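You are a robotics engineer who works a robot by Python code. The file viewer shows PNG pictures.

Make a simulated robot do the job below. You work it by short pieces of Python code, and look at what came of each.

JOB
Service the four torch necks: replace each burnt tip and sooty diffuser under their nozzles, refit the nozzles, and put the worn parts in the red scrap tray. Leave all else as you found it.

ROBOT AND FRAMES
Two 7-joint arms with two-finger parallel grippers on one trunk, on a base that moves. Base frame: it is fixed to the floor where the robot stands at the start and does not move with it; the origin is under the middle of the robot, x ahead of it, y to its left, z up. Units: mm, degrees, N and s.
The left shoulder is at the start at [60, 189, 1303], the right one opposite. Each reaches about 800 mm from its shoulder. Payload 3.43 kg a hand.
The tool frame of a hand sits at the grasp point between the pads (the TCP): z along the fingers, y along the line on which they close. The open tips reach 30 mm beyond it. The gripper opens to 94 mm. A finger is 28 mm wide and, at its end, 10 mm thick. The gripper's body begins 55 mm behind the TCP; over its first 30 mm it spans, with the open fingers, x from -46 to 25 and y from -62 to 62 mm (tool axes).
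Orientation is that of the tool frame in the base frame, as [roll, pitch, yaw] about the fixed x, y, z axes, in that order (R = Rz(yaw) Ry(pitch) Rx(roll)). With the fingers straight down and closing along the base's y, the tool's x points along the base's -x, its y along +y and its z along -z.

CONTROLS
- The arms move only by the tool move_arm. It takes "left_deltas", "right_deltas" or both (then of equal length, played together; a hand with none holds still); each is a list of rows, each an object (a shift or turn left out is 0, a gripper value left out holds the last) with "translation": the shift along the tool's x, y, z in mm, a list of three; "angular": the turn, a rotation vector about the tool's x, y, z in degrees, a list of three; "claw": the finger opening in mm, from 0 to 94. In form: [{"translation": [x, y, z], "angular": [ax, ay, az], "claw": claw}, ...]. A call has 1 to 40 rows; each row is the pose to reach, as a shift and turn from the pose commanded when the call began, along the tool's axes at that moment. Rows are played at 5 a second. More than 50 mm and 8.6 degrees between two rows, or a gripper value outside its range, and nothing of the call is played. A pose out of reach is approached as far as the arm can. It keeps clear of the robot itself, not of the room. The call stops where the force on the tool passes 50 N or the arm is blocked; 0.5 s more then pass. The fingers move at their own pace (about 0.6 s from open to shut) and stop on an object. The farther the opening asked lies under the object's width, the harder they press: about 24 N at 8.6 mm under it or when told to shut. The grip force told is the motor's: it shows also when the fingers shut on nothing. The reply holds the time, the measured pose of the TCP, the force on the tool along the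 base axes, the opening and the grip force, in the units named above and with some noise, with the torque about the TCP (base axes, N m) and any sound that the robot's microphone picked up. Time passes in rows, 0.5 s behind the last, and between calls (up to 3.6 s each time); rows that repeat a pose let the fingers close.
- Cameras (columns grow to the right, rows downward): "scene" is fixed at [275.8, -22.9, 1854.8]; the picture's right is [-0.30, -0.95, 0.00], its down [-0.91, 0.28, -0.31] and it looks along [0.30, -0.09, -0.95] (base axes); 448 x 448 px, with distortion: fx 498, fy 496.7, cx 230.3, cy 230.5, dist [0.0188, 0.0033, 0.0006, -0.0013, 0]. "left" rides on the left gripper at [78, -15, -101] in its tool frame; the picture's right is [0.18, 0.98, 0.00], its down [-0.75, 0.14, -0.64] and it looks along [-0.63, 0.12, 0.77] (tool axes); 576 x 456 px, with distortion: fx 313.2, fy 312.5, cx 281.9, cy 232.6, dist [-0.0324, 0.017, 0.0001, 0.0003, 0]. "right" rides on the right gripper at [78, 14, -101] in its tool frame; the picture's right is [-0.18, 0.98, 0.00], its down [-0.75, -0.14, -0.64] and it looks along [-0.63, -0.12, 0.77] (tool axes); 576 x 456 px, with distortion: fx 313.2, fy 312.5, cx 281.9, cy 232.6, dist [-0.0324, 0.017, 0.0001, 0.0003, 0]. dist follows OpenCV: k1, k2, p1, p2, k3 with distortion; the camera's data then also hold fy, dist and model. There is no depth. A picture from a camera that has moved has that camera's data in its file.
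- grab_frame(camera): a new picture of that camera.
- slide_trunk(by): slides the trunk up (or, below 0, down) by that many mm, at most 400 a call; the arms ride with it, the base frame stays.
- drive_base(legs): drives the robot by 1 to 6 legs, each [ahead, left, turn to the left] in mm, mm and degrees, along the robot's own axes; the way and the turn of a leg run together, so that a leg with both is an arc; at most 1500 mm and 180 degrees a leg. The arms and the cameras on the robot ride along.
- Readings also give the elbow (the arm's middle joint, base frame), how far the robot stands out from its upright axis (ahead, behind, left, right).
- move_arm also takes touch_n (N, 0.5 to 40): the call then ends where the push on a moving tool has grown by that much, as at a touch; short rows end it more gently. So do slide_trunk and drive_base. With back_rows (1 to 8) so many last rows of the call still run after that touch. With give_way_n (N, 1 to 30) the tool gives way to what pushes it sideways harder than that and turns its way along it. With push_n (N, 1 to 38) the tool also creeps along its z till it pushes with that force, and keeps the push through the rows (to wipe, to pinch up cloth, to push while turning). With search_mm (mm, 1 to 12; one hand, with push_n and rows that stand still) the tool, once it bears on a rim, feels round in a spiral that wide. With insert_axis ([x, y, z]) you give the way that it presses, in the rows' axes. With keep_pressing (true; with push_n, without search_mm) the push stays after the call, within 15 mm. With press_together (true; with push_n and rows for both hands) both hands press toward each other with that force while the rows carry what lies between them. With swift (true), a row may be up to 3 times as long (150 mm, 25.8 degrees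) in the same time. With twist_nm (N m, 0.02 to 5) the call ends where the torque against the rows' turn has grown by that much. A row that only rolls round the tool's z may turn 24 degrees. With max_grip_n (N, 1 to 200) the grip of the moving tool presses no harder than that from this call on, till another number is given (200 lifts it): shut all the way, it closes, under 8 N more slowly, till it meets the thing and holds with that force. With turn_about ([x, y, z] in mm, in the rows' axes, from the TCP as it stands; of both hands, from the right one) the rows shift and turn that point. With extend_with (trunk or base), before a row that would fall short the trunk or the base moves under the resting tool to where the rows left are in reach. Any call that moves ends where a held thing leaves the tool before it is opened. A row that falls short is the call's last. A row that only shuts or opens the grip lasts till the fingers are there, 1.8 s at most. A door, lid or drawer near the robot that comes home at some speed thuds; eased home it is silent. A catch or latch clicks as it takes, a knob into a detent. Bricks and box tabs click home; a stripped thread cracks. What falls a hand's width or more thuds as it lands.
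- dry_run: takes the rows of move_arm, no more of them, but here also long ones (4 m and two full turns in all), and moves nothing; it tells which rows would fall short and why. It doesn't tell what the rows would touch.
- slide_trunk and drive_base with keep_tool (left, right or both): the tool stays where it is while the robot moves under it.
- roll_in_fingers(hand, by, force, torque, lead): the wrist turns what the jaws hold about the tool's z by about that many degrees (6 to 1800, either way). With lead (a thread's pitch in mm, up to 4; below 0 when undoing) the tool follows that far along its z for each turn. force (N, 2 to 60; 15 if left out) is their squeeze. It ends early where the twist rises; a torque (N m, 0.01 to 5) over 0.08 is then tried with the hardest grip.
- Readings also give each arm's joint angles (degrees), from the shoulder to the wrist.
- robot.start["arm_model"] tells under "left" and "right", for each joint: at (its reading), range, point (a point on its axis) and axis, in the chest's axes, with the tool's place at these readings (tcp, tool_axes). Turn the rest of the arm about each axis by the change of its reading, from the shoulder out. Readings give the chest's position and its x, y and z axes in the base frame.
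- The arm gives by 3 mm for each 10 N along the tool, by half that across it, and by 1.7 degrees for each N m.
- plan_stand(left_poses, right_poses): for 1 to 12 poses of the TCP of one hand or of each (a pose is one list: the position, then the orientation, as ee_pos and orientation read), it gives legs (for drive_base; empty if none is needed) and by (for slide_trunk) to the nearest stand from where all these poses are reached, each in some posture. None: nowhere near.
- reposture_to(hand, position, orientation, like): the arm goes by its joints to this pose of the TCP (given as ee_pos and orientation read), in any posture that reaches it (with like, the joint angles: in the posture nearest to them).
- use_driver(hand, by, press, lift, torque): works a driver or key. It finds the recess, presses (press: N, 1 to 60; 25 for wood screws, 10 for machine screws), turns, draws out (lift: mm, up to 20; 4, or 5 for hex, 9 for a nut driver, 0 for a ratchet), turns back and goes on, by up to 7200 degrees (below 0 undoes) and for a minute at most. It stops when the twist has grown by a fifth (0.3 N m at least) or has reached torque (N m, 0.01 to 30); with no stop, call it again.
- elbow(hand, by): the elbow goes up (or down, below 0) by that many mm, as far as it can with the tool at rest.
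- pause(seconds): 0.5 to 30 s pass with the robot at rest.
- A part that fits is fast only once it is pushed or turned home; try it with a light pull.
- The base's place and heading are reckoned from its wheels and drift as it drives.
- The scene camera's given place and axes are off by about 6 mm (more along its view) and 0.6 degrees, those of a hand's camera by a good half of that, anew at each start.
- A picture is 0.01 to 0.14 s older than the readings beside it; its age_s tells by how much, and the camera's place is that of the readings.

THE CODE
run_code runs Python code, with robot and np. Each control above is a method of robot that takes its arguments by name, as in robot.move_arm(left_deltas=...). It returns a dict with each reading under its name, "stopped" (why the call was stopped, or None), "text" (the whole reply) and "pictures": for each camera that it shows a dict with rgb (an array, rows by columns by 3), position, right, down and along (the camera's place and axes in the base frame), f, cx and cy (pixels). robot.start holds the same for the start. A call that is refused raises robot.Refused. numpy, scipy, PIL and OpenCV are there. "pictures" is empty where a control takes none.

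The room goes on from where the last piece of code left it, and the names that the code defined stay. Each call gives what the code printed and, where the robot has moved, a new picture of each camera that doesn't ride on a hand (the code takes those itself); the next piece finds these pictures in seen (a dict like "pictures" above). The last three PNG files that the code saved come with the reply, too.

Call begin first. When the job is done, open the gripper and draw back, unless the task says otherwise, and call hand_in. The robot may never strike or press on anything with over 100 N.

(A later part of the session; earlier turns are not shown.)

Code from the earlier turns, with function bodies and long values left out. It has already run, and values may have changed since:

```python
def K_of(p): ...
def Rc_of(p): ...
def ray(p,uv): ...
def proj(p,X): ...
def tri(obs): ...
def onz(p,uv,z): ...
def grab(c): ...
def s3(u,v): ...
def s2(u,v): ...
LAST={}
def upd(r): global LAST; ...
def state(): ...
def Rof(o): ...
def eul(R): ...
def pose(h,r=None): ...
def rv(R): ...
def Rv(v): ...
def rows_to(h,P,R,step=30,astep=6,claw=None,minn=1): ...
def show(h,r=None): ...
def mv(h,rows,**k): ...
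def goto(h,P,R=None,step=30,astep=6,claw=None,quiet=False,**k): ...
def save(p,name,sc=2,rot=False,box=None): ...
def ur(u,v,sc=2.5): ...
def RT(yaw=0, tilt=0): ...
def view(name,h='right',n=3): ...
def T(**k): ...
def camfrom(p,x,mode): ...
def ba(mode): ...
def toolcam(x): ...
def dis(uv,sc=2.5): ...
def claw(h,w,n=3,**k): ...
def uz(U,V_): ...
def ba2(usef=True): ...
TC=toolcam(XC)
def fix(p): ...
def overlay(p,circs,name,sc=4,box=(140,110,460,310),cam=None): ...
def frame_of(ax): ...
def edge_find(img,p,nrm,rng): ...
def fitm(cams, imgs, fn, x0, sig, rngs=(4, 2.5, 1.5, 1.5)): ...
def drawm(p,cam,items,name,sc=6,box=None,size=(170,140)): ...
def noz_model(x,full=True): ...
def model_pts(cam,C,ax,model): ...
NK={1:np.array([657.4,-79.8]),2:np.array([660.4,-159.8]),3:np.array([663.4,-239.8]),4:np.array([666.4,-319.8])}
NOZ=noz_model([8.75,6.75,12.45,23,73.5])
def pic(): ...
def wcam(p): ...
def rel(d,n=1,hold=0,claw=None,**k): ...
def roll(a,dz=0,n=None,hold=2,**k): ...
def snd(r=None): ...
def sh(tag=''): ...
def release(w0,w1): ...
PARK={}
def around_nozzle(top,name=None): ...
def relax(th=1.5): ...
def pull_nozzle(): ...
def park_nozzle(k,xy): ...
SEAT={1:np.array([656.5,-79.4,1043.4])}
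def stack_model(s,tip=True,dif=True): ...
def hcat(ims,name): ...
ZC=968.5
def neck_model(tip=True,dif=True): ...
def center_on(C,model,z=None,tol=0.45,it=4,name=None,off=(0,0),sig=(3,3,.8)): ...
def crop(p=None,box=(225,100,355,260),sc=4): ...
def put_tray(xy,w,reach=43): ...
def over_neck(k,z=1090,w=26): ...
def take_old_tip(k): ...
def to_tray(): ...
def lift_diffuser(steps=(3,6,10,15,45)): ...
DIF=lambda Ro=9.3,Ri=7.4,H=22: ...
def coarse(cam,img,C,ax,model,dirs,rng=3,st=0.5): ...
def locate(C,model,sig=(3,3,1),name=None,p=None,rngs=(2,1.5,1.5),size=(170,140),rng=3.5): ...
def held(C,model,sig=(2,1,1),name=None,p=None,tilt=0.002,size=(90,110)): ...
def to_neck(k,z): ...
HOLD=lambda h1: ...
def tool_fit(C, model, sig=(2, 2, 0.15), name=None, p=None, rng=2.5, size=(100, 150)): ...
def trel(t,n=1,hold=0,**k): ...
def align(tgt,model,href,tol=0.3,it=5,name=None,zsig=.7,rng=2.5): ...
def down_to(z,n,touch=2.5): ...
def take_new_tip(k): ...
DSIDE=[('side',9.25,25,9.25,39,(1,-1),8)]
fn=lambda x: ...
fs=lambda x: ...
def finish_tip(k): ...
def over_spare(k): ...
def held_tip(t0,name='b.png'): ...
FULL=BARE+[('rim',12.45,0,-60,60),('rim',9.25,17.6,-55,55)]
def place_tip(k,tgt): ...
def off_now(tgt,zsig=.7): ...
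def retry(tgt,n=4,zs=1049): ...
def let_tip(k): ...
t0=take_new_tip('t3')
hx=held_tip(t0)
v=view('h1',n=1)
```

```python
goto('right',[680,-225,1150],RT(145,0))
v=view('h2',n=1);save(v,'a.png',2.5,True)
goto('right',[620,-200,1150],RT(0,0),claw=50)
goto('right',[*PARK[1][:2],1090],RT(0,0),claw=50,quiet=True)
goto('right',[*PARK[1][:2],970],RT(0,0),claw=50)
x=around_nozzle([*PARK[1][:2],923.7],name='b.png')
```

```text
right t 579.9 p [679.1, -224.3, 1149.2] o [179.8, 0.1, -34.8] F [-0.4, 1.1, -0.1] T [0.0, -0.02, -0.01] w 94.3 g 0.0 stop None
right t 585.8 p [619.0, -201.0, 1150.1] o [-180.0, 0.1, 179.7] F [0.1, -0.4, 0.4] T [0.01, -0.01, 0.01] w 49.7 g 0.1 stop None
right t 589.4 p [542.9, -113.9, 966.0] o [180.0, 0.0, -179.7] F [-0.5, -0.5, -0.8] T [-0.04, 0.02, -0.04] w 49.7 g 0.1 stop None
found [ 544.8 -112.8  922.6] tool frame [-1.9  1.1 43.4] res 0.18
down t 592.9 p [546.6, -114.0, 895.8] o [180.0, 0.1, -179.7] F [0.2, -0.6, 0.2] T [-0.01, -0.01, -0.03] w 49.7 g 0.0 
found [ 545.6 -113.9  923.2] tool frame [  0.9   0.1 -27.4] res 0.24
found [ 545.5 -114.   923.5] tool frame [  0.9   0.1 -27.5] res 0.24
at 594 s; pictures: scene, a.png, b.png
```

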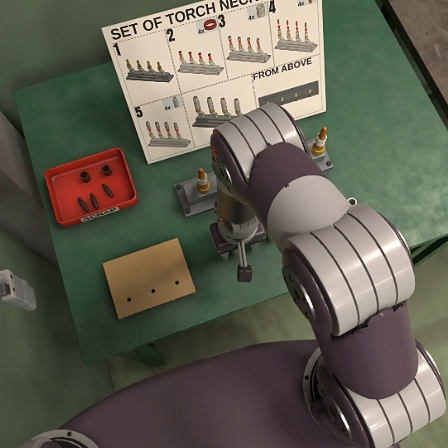

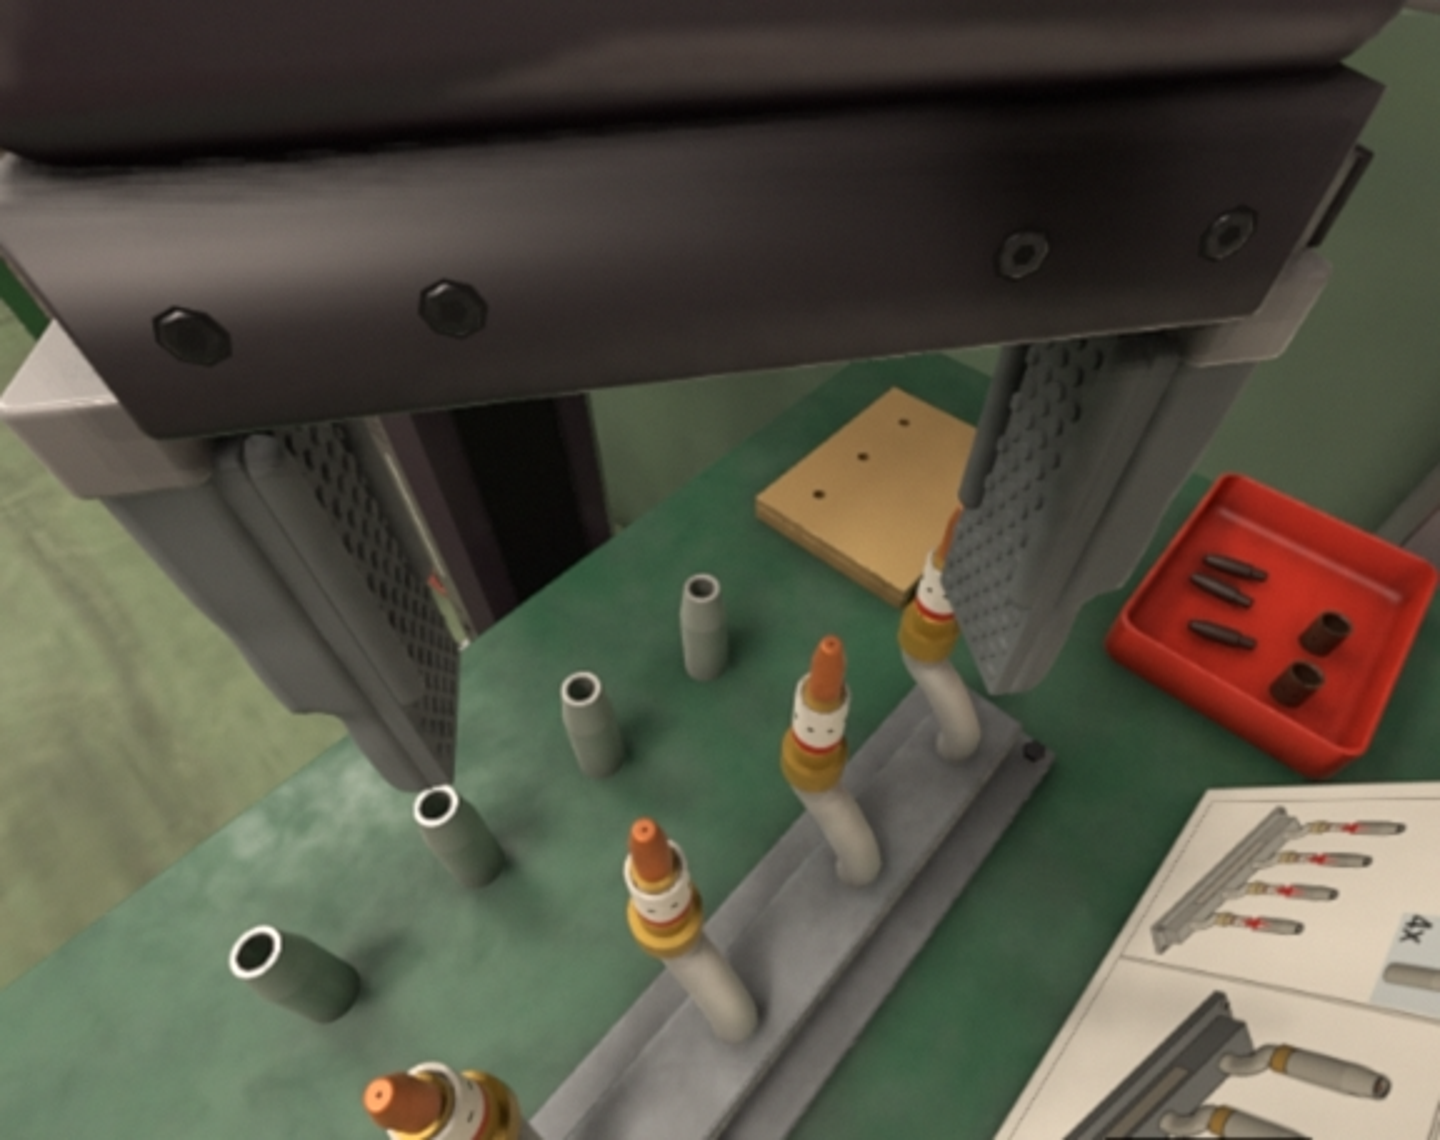

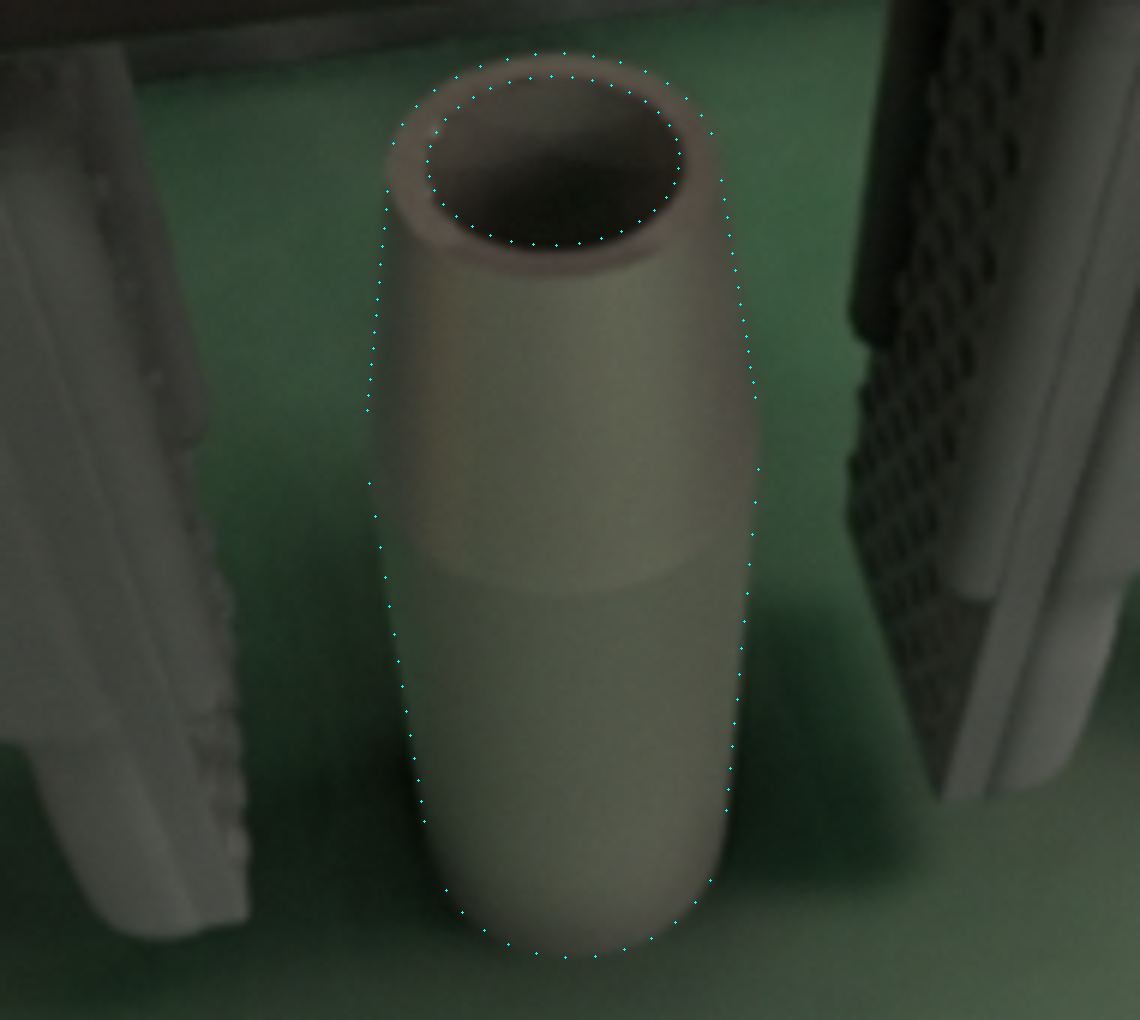

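```python
HN=[('rim',8.75,0,130,230),('rim',6.75,0,0,360),('rim',12.45,-73.5,-65,65),('side',12.45,-71,12.45,-55,(1,),6)]
def lift_nozzle():
    claw('right',0,5);sh('grip')
    rel([0,0,8],n=3,hold=1,touch_n=6);assert not LAST['stopped']
    rel([0,0,50],n=4,hold=1);sh()
    p=pic()
    fn=lambda x:(x[:3],[x[3],x[4],-1],HN[:3])
    x,e=fitm([TC],[p['rgb']],fn,[0.3,0,-28,0,0],[1.5,1,1,.005,.003],rngs=(3,2,1.5,1.5))
    b=x[:3]-73.5*np.array([x[3],x[4],-1]);print('held',x.round(3).tolist(),'bottom',b.round(2).tolist(),e)
    drawm(p,TC,[fn(x)],'c.png',sc=5,size=(120,180));return b
def start_nozzle(k,b):
    p,_=pose('right')
    goto('right',[p[0],p[1],1115],None,quiet=True)
    goto('right',[*NK[k],1115],RT(0,0),quiet=True)
    goto('right',[*NK[k],1098],RT(0,0),step=10)
    align(b,FULL+DSIDE,44.5,tol=.6,it=3,rng=3.5)
    assert not down_to(1060,12)
    align(b,FULL,40,tol=.4,it=4,rng=2,name='b.png')
    down_to(1030,18,3)
    hcat([crop()],'a.png')
b=lift_nozzle();start_nozzle(1,b)
```

```text
grip t 595.6 p [544.4, -113.2, 894.2] o [-179.9, -0.1, -179.7] F [-0.06, 0.12, 0.03] T [-0.01, 0.0, 0.01] w 24.9 g 23.8 
 t 598.0 p [542.9, -112.3, 952.9] o [-179.9, -0.2, -179.7] F [-0.8, 0.5, -1.4] T [0.0, -0.02, 0.02] w 24.9 g 23.6 
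held [0.653, 0.347, -29.48, 0.02, 0.001] bottom [-0.84, 0.26, 44.02] 0.121449846342286
right t 602.1 p [658.2, -77.4, 1097.2] o [-179.8, -0.2, -179.8] F [0.1, 0.4, -0.6] T [-0.01, 0.02, -0.01] w 24.9 g 24.8 stop None
  off [0.67, -1.65] collar z 130.5 res 0.23 [658.2, -77.4, 1097.2]
  off [-0.19, 0.49] collar z 132.2 res 0.27 [656.1, -80.3, 1099.1]
 t 606.2 p [656.3, -79.6, 1058.0] o [-179.8, -0.2, -179.8] F [0.2, 0.9, -1.7] T [-0.01, 0.05, 0.02] w 24.9 g 24.3 
  off [-0.48, -0.07] collar z 90.7 res 0.23 [656.3, -79.6, 1058.0]
  off [-0.53, -0.1] collar z 90.7 res 0.26 [656.3, -79.6, 1058.1]
  off [0.5, -0.43] collar z 90.3 res 0.24 [658.5, -79.6, 1058.4]
  off [-0.93, 0.68] collar z 91.8 res 0.28 [656.7, -81.3, 1059.9]
 t 612.3 p [654.9, -79.9, 1027.9] o [-179.8, -0.2, -179.8] F [-0.3, -0.3, -1.8] T [0.0, 0.0, 0.01] w 24.9 g 23.9
at 612 s; pictures: scene, c.png, b.png, a.png
```

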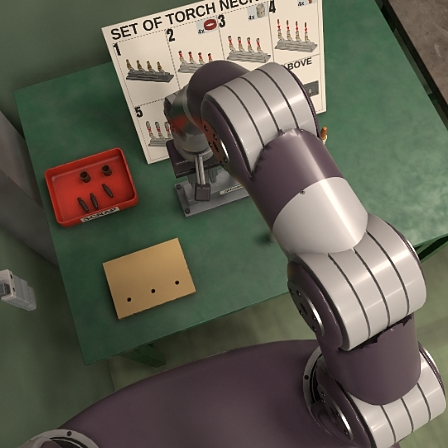

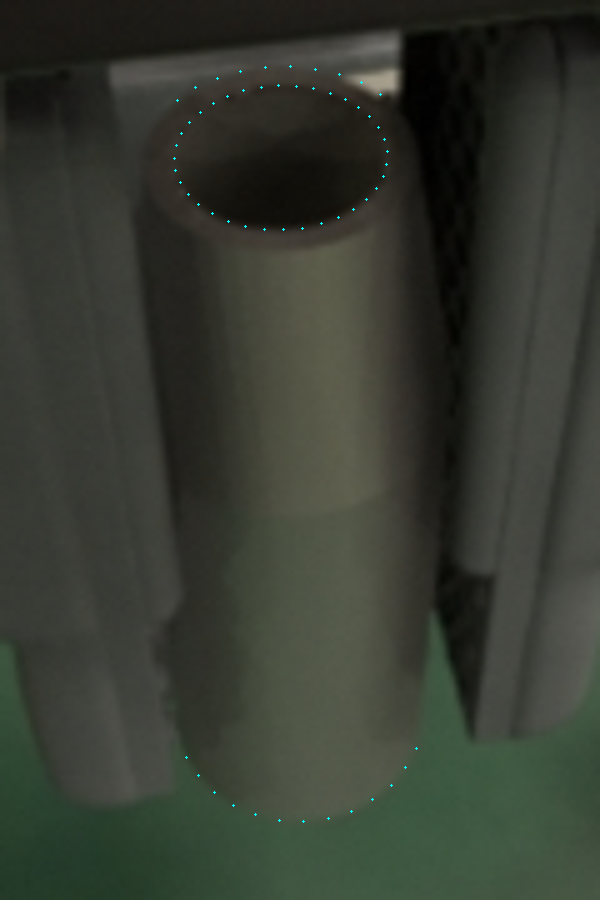

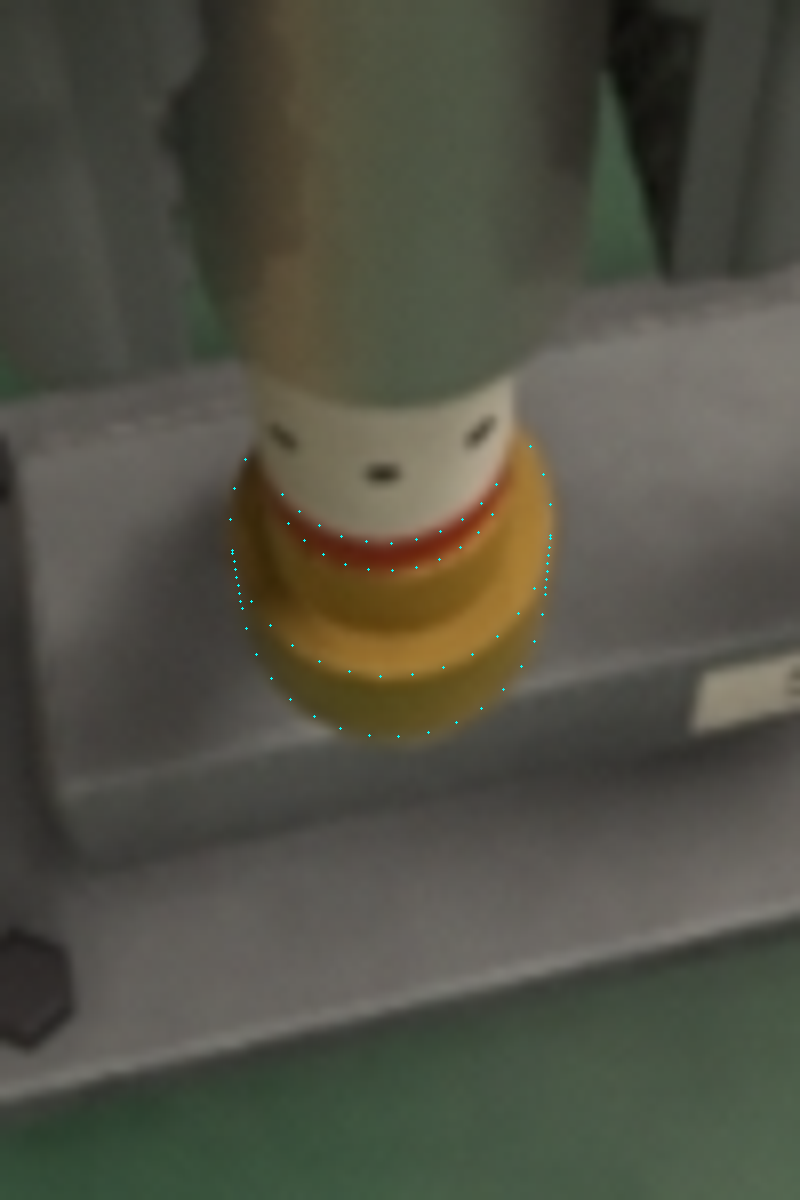

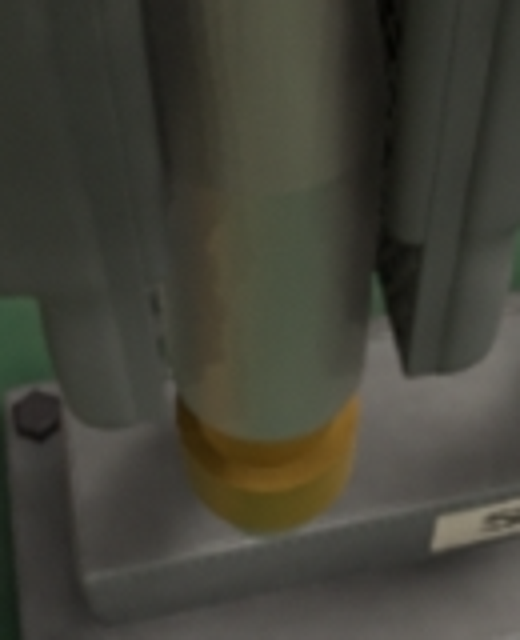

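```python
for i in range(9):
    rel([0,0,-2],n=2,hold=3);sh('push')
    F=LAST['right_mean force']
    if LAST['stopped'] or F[2]>14: break
    relax(2.0)
hcat([crop()],'a.png')
```

```text
push t 613.4 p [656.7, -80.4, 1027.0] o [-179.8, -0.2, -179.8] F [-0.02, -0.02, -1.03] T [0.0, -0.02, -0.01] w 24.9 g 23.6 
push t 614.5 p [656.3, -80.4, 1026.5] o [-179.8, -0.2, -179.8] F [-0.05, 0.04, -1.49] T [0.01, 0.02, 0.02] w 24.9 g 24.2 
push t 615.6 p [656.3, -78.9, 1024.1] o [-179.9, -0.3, -179.8] F [-0.96, 1.38, 1.57] T [0.1, 0.01, 0.0] w 24.9 g 23.9 
push t 616.7 p [655.4, -79.7, 1023.0] o [-179.9, -0.1, -179.8] F [-0.15, 1.06, 3.62] T [0.04, 0.03, 0.02] w 24.9 g 24.3 
push t 617.8 p [656.3, -79.8, 1021.8] o [-179.9, -0.1, -179.8] F [-0.86, 0.56, 4.1] T [0.03, 0.02, 0.04] w 24.9 g 23.5 
push t 618.9 p [655.3, -79.0, 1020.3] o [-179.8, -0.1, -179.8] F [-0.98, 0.21, 7.86] T [0.0, 0.05, 0.03] w 24.9 g 24.8 
push t 620.0 p [656.1, -79.8, 1019.4] o [-179.9, -0.2, -179.8] F [-2.3, 0.64, 10.5] T [0.07, 0.07, -0.04] w 24.9 g 24.2 
relax t 620.9 p [656.1, -79.8, 1019.4] o [-179.9, -0.2, -179.8] F [-2.03, 0.82, 10.76] T [0.02, 0.12, 0.01] w 24.9 g 23.7 
push t 622.0 p [656.1, -80.2, 1019.9] o [-179.9, -0.1, -179.8] F [-2.09, 0.82, 13.75] T [0.02, 0.07, 0.03] w 24.9 g 23.8 
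relax t 622.9 p [655.9, -80.2, 1019.8] o [-179.9, 0.0, -179.8] F [-0.85, 0.09, 13.58] T [-0.03, 0.06, -0.01] w 24.9 g 23.5 
push t 624.0 p [655.7, -80.6, 1014.4] o [-179.9, 0.0, -179.8] F [-0.46, 0.04, 10.82] T [0.02, 0.01, 0.01] w 24.9 g 24.2 
   extra: {'heard': 'snap'}
at 624 s; pictures: scene, a.png
```

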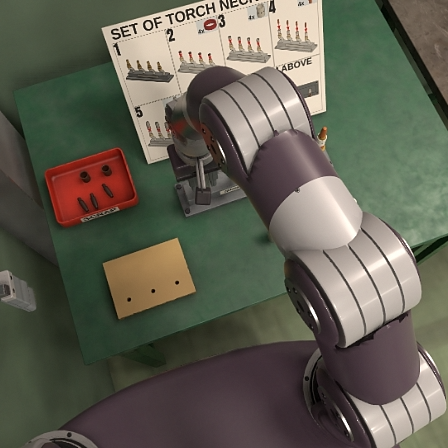

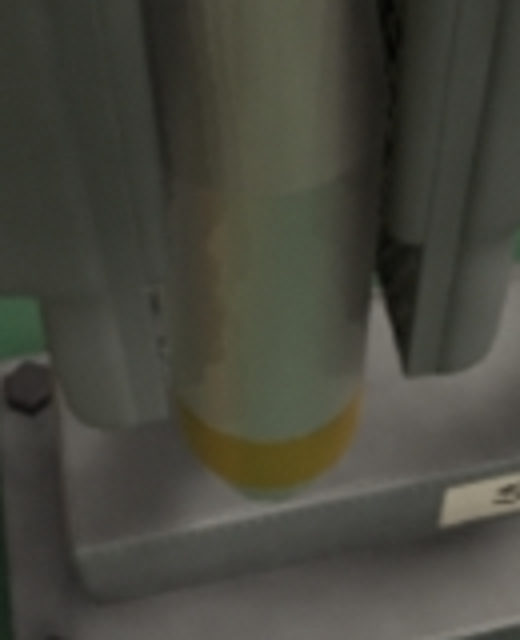

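```python
def finish_nozzle(k):
    rel([0,0,-2],n=2,hold=3);sh('stop?')
    Fz=LAST['right_mean force'][2]
    rel([0,0,(Fz+1)*0.3+1.3],n=4,hold=3);sh('light pull')
    Fz=LAST['right_mean force'][2]
    rel([0,0,(Fz+1)*0.3-1.5],n=2,hold=3);sh('back')
    release(24.5,50);sh()
    x=locate([*NK[k],1043.3],NOZ+[('rim',12.45,-73.5-13.6,-60,60)],name='b.png',size=(130,190))
    print('was',SEAT[k])
    rel([0,0,80],n=6)
finish_nozzle(1)
```

```text
stop? t 625.1 p [655.6, -80.7, 1014.1] o [180.0, 0.0, -179.8] F [-0.4, -0.27, 13.17] T [0.05, 0.0, -0.02] w 24.9 g 24.0 
light pull t 626.6 p [655.7, -80.7, 1014.1] o [180.0, -0.1, -179.8] F [-1.91, 1.49, 1.73] T [0.06, -0.09, -0.01] w 24.9 g 24.8 
back t 627.7 p [655.7, -80.7, 1014.1] o [180.0, -0.1, -179.8] F [-1.78, 1.5, 2.44] T [0.11, -0.03, 0.04] w 24.9 g 24.2 
 t 629.9 p [655.5, -81.1, 1014.4] o [180.0, -0.1, -179.8] F [-0.41, 0.86, 0.05] T [0.0, -0.01, -0.05] w 49.5 g 0.0 
found [ 656.9  -80.5 1042.1] tool frame [ -1.4   0.6 -27.7] res 0.19
was [ 656.5  -79.4 1043.4]
at 632 s; pictures: scene, b.png
```

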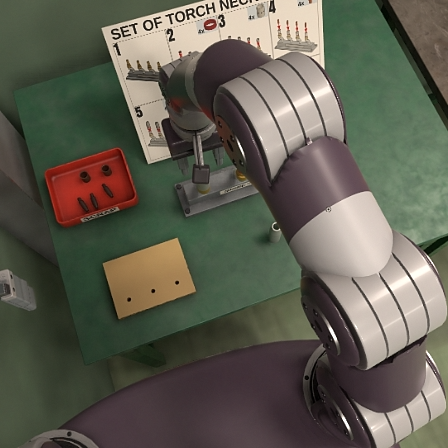

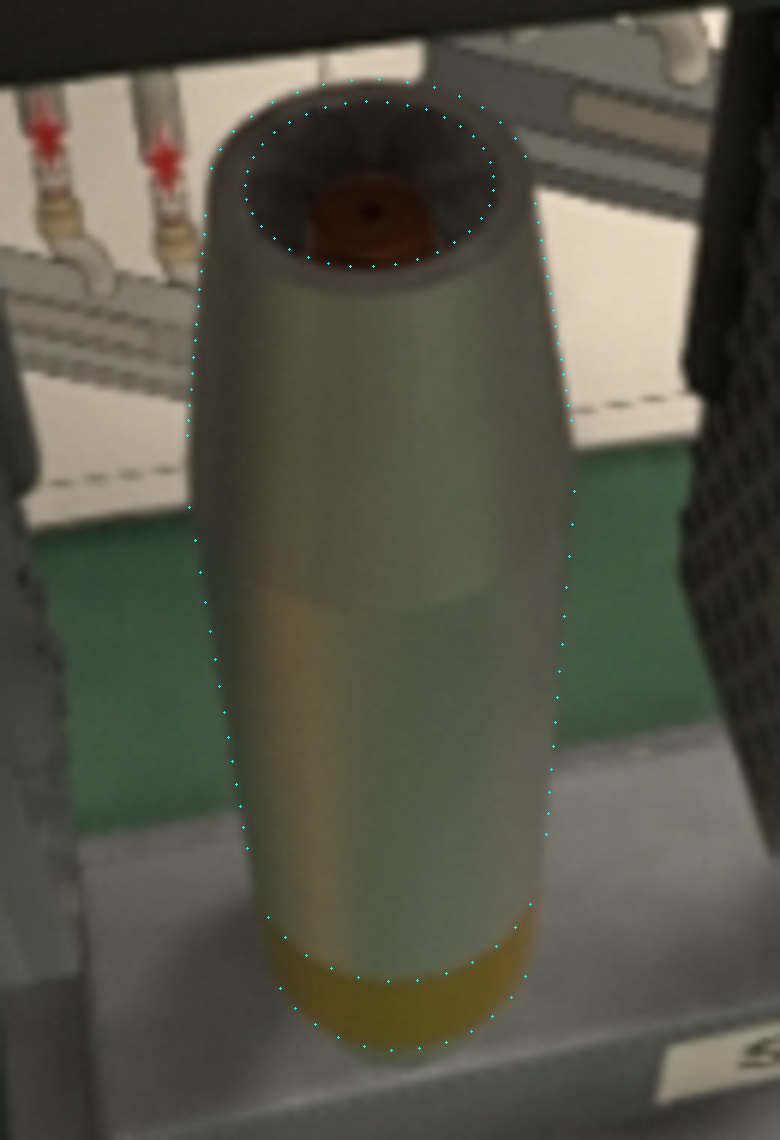

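```python
def fetch_nozzle(k):
    goto('right',[*PARK[k][:2],1095],RT(0,0),claw=50,quiet=True)
    goto('right',[*PARK[k][:2],970],RT(0,0),claw=50)
    around_nozzle([*PARK[k][:2],923.5])
    b=lift_nozzle(); b[0]=np.clip(b[0],-.8,.8); return b
def push_home():
    snap=False
    for i in range(14):
        rel([0,0,-2],n=2,hold=3);sh('push')
        F=LAST['right_mean force']
        snap=snap or 'snap' in str(LAST.get('heard',''))
        if snap or LAST['stopped'] or F[2]>17: break
        relax(2.5)
    hcat([crop()],'a.png');return snap
b=fetch_nozzle(2);start_nozzle(2,b)
if not LAST['stopped']: print(push_home())
```

```text
right t 634.8 p [548.2, -199.3, 972.2] o [180.0, 0.1, 179.8] F [0.3, 0.4, -0.4] T [-0.01, -0.02, -0.03] w 49.5 g 0.1 stop None
found [ 548.1 -194.3  923.9] tool frame [ 0.2  5.  48.3] res 0.23
down t 638.8 p [546.4, -194.4, 893.8] o [180.0, 0.1, 179.8] F [0.8, -0.3, 0.3] T [0.03, -0.03, -0.02] w 49.5 g 0.1 
found [ 547.9 -195.3  922.7] tool frame [ -1.6  -0.9 -28.9] res 0.19
found [ 548.6 -194.9  923.3] tool frame [  0.5  -0.7 -28.7] res 0.20
grip t 641.5 p [548.1, -195.0, 894.4] o [180.0, 0.0, 179.8] F [0.07, -0.06, 0.05] T [0.01, 0.01, 0.0] w 24.5 g 23.6 
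 t 643.9 p [547.7, -196.4, 953.4] o [180.0, 0.0, 179.8] F [0.1, -0.6, -0.8] T [-0.03, -0.04, 0.01] w 24.5 g 24.0 
held [1.396, 0.31, -30.121, 0.017, -0.0] bottom [0.15, 0.33, 43.38] 0.15676820382267048
right t 647.8 p [662.5, -161.3, 1097.2] o [-179.9, -0.2, -179.9] F [-0.3, -0.1, -0.8] T [0.0, 0.0, 0.03] w 24.5 g 24.2 stop None
  off [1.99, 0.38] collar z 131.4 res 0.14 [662.5, -161.3, 1097.2]
  off [-0.46, 0.19] collar z 133.6 res 0.17 [661.2, -159.6, 1099.9]
 t 651.3 p [661.6, -160.2, 1057.3] o [-179.9, -0.2, -179.9] F [0.2, -1.2, -1.3] T [0.02, -0.01, 0.0] w 24.5 g 23.8 
  off [0.79, 0.4] collar z 90.3 res 0.13 [661.6, -160.2, 1057.3]
  off [-0.61, 0.77] collar z 91.1 res 0.13 [661.1, -161.3, 1058.1]
  off [-0.16, 0.03] collar z 90.6 res 0.16 [661.5, -160.8, 1057.7]
 t 654.2 p [661.5, -160.0, 1053.5] o [-179.8, -0.2, -179.9] F [-0.4, 0.1, 0.1] T [-0.03, -0.01, 0.03] w 24.5 g 23.8 STOP stopped in row 5 (right hand): the force on the tool changed by as much as was asked; the commanded pose now l
at 654 s; pictures: scene, c.png, b.png, a.png
```

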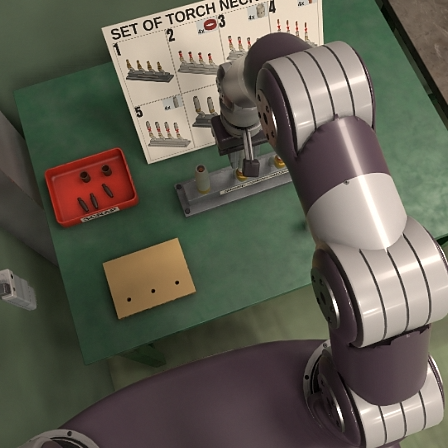

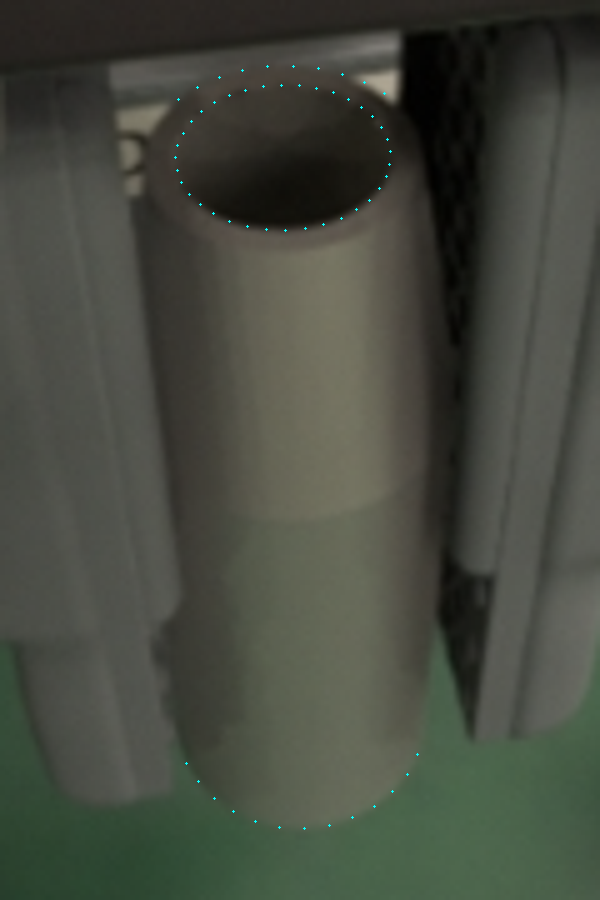

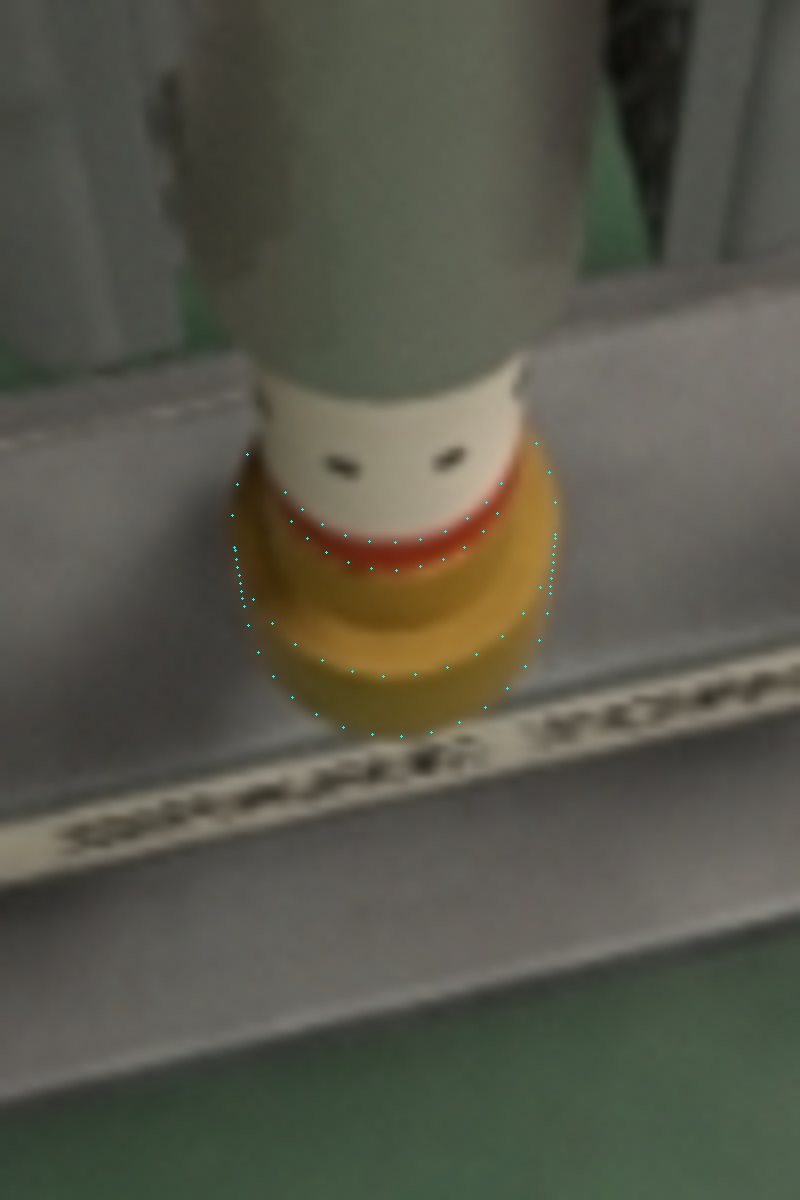

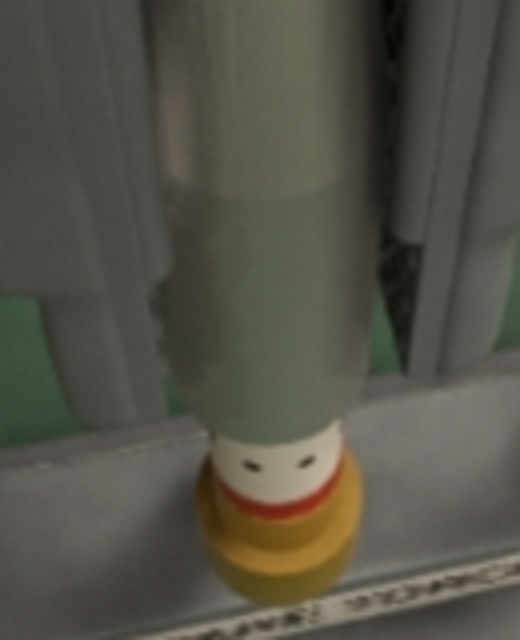

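```python
d=off_now([-0.3,0.3])
trel([*(d*.8),-1.0],hold=2);off_now([-0.3,0.3])
down_to(1030,18,3)
if LAST['stopped']: off_now([-0.3,0.3])
hcat([crop()],'a.png')
```

```text
off [0.67, -0.9] collar z 86.4 res 0.21
  off [-0.15, -0.56] collar z 86.3 res 0.19
 t 658.8 p [659.0, -161.0, 1031.0] o [-179.9, -0.1, -179.9] F [-0.9, -1.1, -1.6] T [-0.01, 0.0, -0.01] w 24.5 g 24.0
at 659 s; pictures: scene, a.png
```

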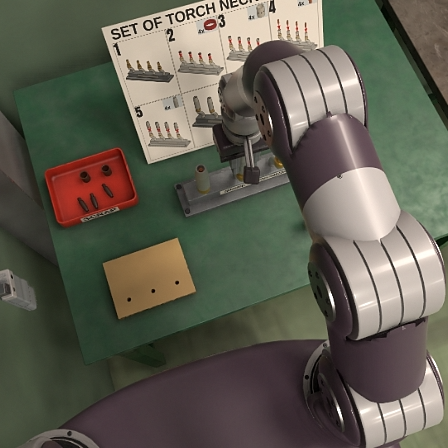

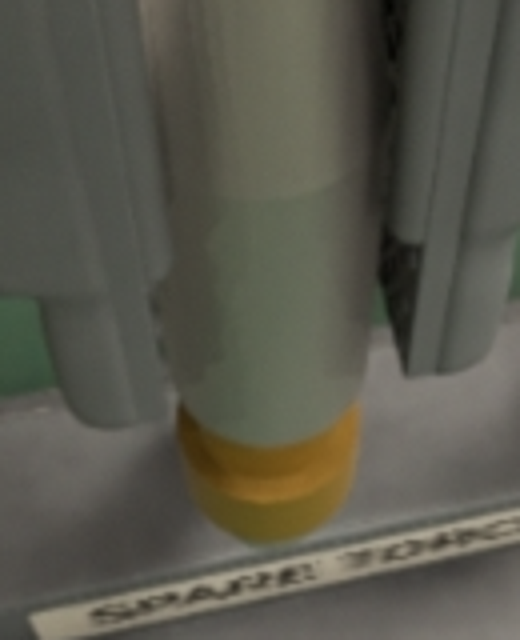

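```python
def finish_nozzle(k):
    rel([0,0,-2],n=2,hold=3);sh('stop?')
    Fz=LAST['right_mean force'][2]
    rel([0,0,Fz*0.3+1.5],n=4,hold=3)
    for i in range(4):
        if LAST['right_mean force'][2]<-3.5: break
        rel([0,0,0.9],hold=3)
    sh('light pull')
    for i in range(6):
        rel([0,0,-1.5],hold=3)
        if LAST['right_mean force'][2]>8: break
    sh('pressed')
    rel([0,0,2.5],n=2,hold=3);sh('eased')
    release(24.5,50)
    x=locate([*NK[k],1043.3],NOZ+[('rim',12.45,-73.5-13.6,-60,60)],name='b.png',size=(130,190))
    print('was',SEAT[k])
    rel([0,0,80],n=6)
if push_home(): finish_nozzle(2)
```

```text
push t 659.9 p [662.0, -159.7, 1027.8] o [-179.9, -0.2, -179.9] F [-0.15, 0.26, -1.26] T [0.02, 0.01, 0.02] w 24.5 g 23.6 
push t 661.0 p [660.3, -160.5, 1026.6] o [-179.9, -0.2, -179.9] F [-0.18, -0.25, -0.72] T [-0.01, 0.01, 0.01] w 24.5 g 24.3 
push t 662.1 p [659.3, -159.9, 1024.4] o [-179.9, -0.2, -179.9] F [-0.37, -0.26, 0.57] T [-0.04, 0.0, 0.01] w 24.5 g 23.6 
push t 663.2 p [660.2, -160.9, 1022.8] o [-179.8, -0.2, -179.9] F [-0.47, -1.01, 1.95] T [-0.06, 0.03, -0.04] w 24.5 g 24.4 
push t 664.3 p [660.0, -160.3, 1021.5] o [-179.9, -0.1, -179.9] F [0.11, 0.35, 3.91] T [0.03, 0.04, 0.03] w 24.5 g 23.7 
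push t 665.4 p [659.6, -160.5, 1020.8] o [-179.9, -0.2, -179.9] F [-1.09, 1.13, 3.62] T [0.05, 0.05, 0.0] w 24.5 g 23.7 
push t 666.5 p [659.5, -160.5, 1020.3] o [-179.9, 0.1, -179.7] F [-0.46, 0.93, 6.61] T [0.04, 0.01, 0.01] w 24.5 g 24.2 
push t 667.6 p [660.8, -160.5, 1019.6] o [-179.9, 0.1, -179.7] F [-0.61, 0.64, 8.81] T [0.05, 0.03, 0.02] w 24.5 g 23.7 
push t 668.7 p [660.6, -161.1, 1018.0] o [-179.8, 0.1, -179.7] F [-1.55, -0.3, 12.45] T [0.0, 0.05, 0.0] w 24.5 g 24.0 
push t 669.8 p [659.6, -159.3, 1017.9] o [-179.8, 0.2, -179.7] F [-1.75, -0.16, 15.02] T [-0.01, 0.05, -0.01] w 24.5 g 23.9 
push t 670.9 p [660.5, -161.1, 1013.9] o [-179.9, 0.1, -179.7] F [-1.4, 0.39, 10.75] T [0.03, 0.11, 0.01] w 24.5 g 23.9 
   extra: {'heard': 'snap'}
stop? t 672.0 p [660.5, -161.1, 1013.8] o [-179.9, 0.2, -179.7] F [-3.6, -1.71, 16.12] T [0.03, 0.04, -0.03] w 24.5 g 23.4 
light pull t 676.2 p [660.6, -161.1, 1013.9] o [-179.9, 0.0, -179.7] F [-0.5, -0.52, -6.41] T [-0.04, -0.02, 0.0] w 24.5 g 24.4 
pressed t 679.8 p [660.5, -161.1, 1013.8] o [-179.9, 0.1, -179.7] F [-0.44, 1.05, 9.5] T [0.04, 0.03, 0.01] w 24.5 g 24.3 
eased t 680.9 p [660.5, -161.1, 1013.8] o [-179.9, 0.1, -179.7] F [-0.84, 1.24, 4.92] T [0.05, -0.02, 0.07] w 24.5 g 23.6 
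found [ 660.8 -161.  1042.6] tool frame [ -0.5   0.4 -28.4] res 0.26
was [ 660.2 -159.2 1043.1]
at 685 s; pictures: scene, a.png, b.png
```

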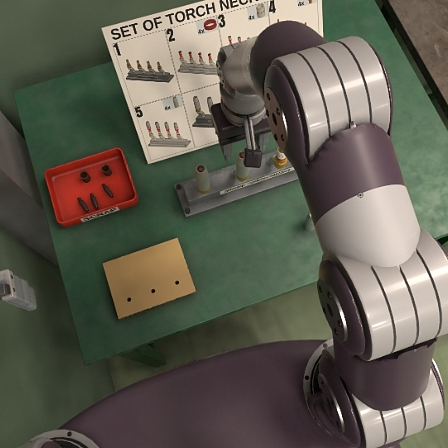

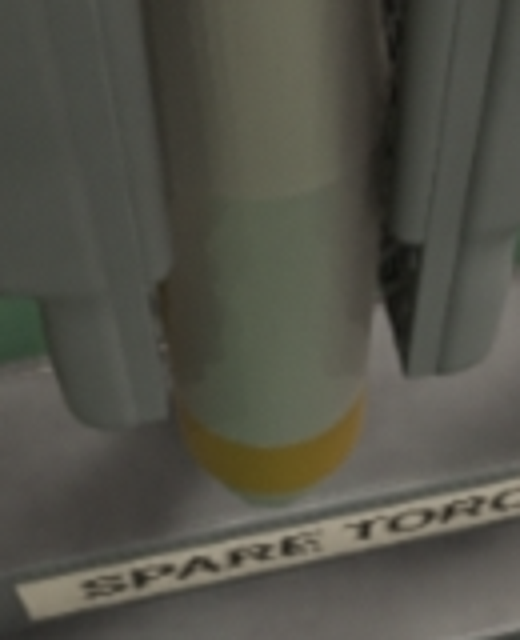

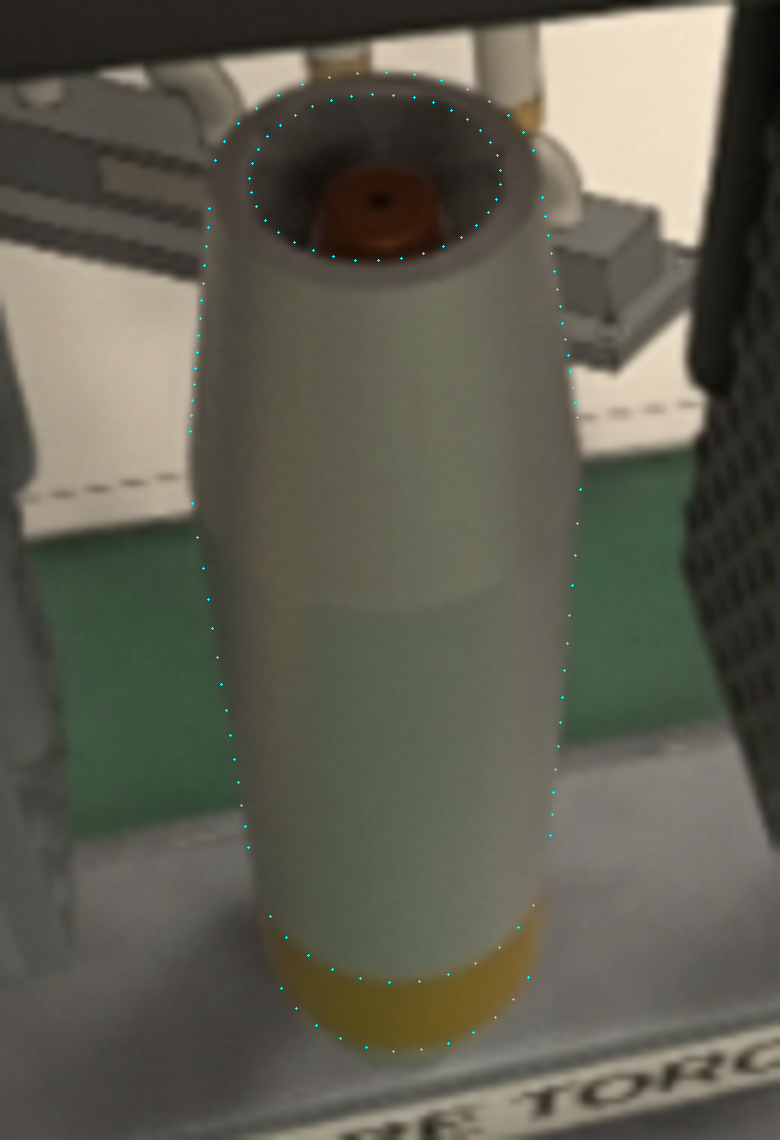

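```python
def refit(k):
    b=fetch_nozzle(k); tgt=[b[0]-.5,0.1]
    start_nozzle(k,tgt)
    for i in range(3):
        if not LAST['stopped']: break
        if pose('right')[0][2]<1045: return 'stuck low'
        d=off_now(tgt);trel([*(d*.8),-1.0],hold=2);down_to(1030,18,3)
    if LAST['stopped']: return 'stuck'
    if push_home(): finish_nozzle(k); return 'ok'
    return 'no snap'
print(refit(3))
```

```text
right t 688.9 p [549.3, -272.8, 970.5] o [179.7, 0.0, -179.8] F [0.4, -0.6, 0.0] T [0.0, 0.03, 0.0] w 50.3 g 0.0 stop None
found [ 549.4 -275.1  922.9] tool frame [-0.  -2.5 47.6] res 0.26
down t 692.3 p [550.0, -273.3, 894.4] o [179.7, -0.1, -179.8] F [-0.4, 0.9, 0.6] T [-0.02, 0.0, 0.0] w 50.3 g 0.0 
found [ 549.5 -274.   923.2] tool frame [  0.6  -0.5 -28.8] res 0.23
found [ 549.2 -274.7  922.8] tool frame [  0.3   0.5 -29.6] res 0.23
grip t 694.4 p [549.1, -275.0, 893.3] o [179.8, 0.2, -179.9] F [-0.11, -0.03, -0.03] T [-0.02, 0.03, 0.0] w 24.6 g 24.1 
 t 696.7 p [549.2, -276.1, 954.0] o [179.8, 0.3, -179.9] F [0.3, -0.7, -0.9] T [0.04, -0.06, -0.03] w 24.6 g 24.4 
held [2.337, 0.5, -31.067, 0.023, 0.003] bottom [0.67, 0.26, 42.43] 0.14469113854475704
right t 700.6 p [662.2, -238.0, 1099.6] o [180.0, 0.3, 179.7] F [0.1, 0.0, -1.0] T [-0.02, -0.01, 0.01] w 24.6 g 24.0 stop None
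  off [-1.84, -1.86] collar z 133.0 res 0.27 [662.2, -238.0, 1099.6]
  off [0.1, -0.2] collar z 132.4 res 0.18 [664.9, -239.5, 1099.1]
 t 704.2 p [664.0, -239.5, 1059.1] o [180.0, 0.3, 179.7] F [0.2, -0.1, -0.9] T [-0.01, 0.02, -0.04] w 24.6 g 23.5 
  off [0.76, -0.66] collar z 92.2 res 0.21 [664.0, -239.5, 1059.1]
  off [-0.45, 0.18] collar z 92.6 res 0.26 [663.6, -239.2, 1060.6]
  off [-0.63, 0.09] collar z 92.7 res 0.28 [663.5, -239.2, 1060.6]
  off [0.82, 0.44] collar z 92.0 res 0.22 [665.9, -240.6, 1059.5]
 t 708.3 p [664.7, -241.1, 1051.8] o [180.0, 0.3, 179.7] F [0.2, 0.4, -1.3] T [0.02, 0.0, 0.02] w 24.6 g 24.0 STOP stopped in row 6 (right hand): the force on the tool changed by as much as was asked; the commanded pose now l
  off [0.28, 0.65] collar z 83.4 res 0.26
 t 713.0 p [664.5, -239.2, 1031.0] o [180.0, 0.2, 179.7] F [0.4, 0.0, -1.7] T [-0.03, 0.0, 0.0] w 24.6 g 23.9 
push t 714.0 p [664.7, -238.7, 1027.8] o [180.0, 0.3, 179.7] F [0.32, 0.08, -1.35] T [-0.01, 0.03, -0.02] w 24.6 g 24.0 
push t 715.1 p [663.5, -240.7, 1026.6] o [180.0, 0.3, 179.7] F [0.04, 0.14, -0.97] T [0.02, -0.02, -0.02] w 24.6 g 24.6 
push t 716.2 p [664.2, -239.0, 1024.8] o [180.0, 0.3, 179.7] F [-0.08, 0.12, -1.36] T [0.0, 0.0, -0.01] w 24.6 g 23.7 
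push t 717.3 p [664.4, -240.9, 1022.7] o [180.0, 0.2, 179.7] F [-0.72, 0.05, 1.03] T [-0.04, 0.03, 0.02] w 24.6 g 24.2 
push t 718.4 p [663.9, -239.4, 1022.1] o [-179.9, 0.2, 179.7] F [-1.09, -0.5, 3.74] T [-0.04, 0.06, 0.0] w 24.6 g 23.9 
push t 719.5 p [662.4, -240.3, 1020.2] o [180.0, 0.2, 179.7] F [-0.81, -0.69, 3.28] T [-0.05, 0.01, 0.01] w 24.6 g 24.1 
push t 720.6 p [665.7, -240.1, 1018.3] o [-179.9, 0.1, 179.6] F [-1.44, -2.63, 5.98] T [-0.1, 0.06, -0.01] w 24.6 g 23.6 
relax t 721.5 p [665.7, -240.2, 1018.2] o [-179.9, 0.2, 179.7] F [-1.25, -0.91, 6.44] T [-0.11, 0.08, 0.03] w 24.6 g 23.9 
push t 722.6 p [665.6, -240.3, 1017.9] o [-179.9, 0.2, 179.7] F [-1.33, -0.76, 8.77] T [-0.03, 0.06, -0.02] w 24.6 g 23.8 
push t 723.7 p [663.1, -240.1, 1018.4] o [-179.9, 0.3, 179.7] F [-1.75, -1.24, 12.12] T [-0.03, 0.12, 0.01] w 24.6 g 24.1 
push t 724.8 p [663.1, -240.1, 1018.3] o [-179.9, 0.3, 179.7] F [-1.86, -0.89, 12.39] T [-0.06, 0.04, 0.0] w 24.6 g 24.0 
push t 725.9 p [663.4, -240.9, 1013.4] o [-179.9, 0.1, 179.7] F [-2.86, -0.56, 10.75] T [-0.03, 0.15, -0.03] w 24.6 g 23.9 
   extra: {'heard': 'snap'}
stop? t 727.0 p [663.4, -241.0, 1013.2] o [-179.9, 0.2, 179.7] F [-3.82, -0.17, 15.42] T [0.0, 0.08, -0.01] w 24.6 g 23.9 
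light pull t 731.2 p [663.4, -241.0, 1013.2] o [180.0, 0.2, 179.7] F [0.04, 0.96, -6.08] T [-0.02, -0.04, -0.04] w 24.6 g 23.7 
pressed t 734.8 p [663.4, -241.0, 1013.2] o [-179.8, 0.2, 179.8] F [-2.14, -0.85, 9.1] T [0.0, 0.11, -0.01] w 24.6 g 24.4 
eased t 735.9 p [663.4, -241.0, 1013.2] o [-179.9, 0.2, 179.8] F [-3.58, 0.13, 4.96] T [-0.04, 0.02, -0.01] w 24.6 g 23.6 
found [ 663.2 -240.8 1042.8] tool frame [  0.5   0.1 -29.5] res 0.23
was [ 663.3 -239.7 1043.7]
ok
at 740 s; pictures: scene, c.png, a.png, b.png
```

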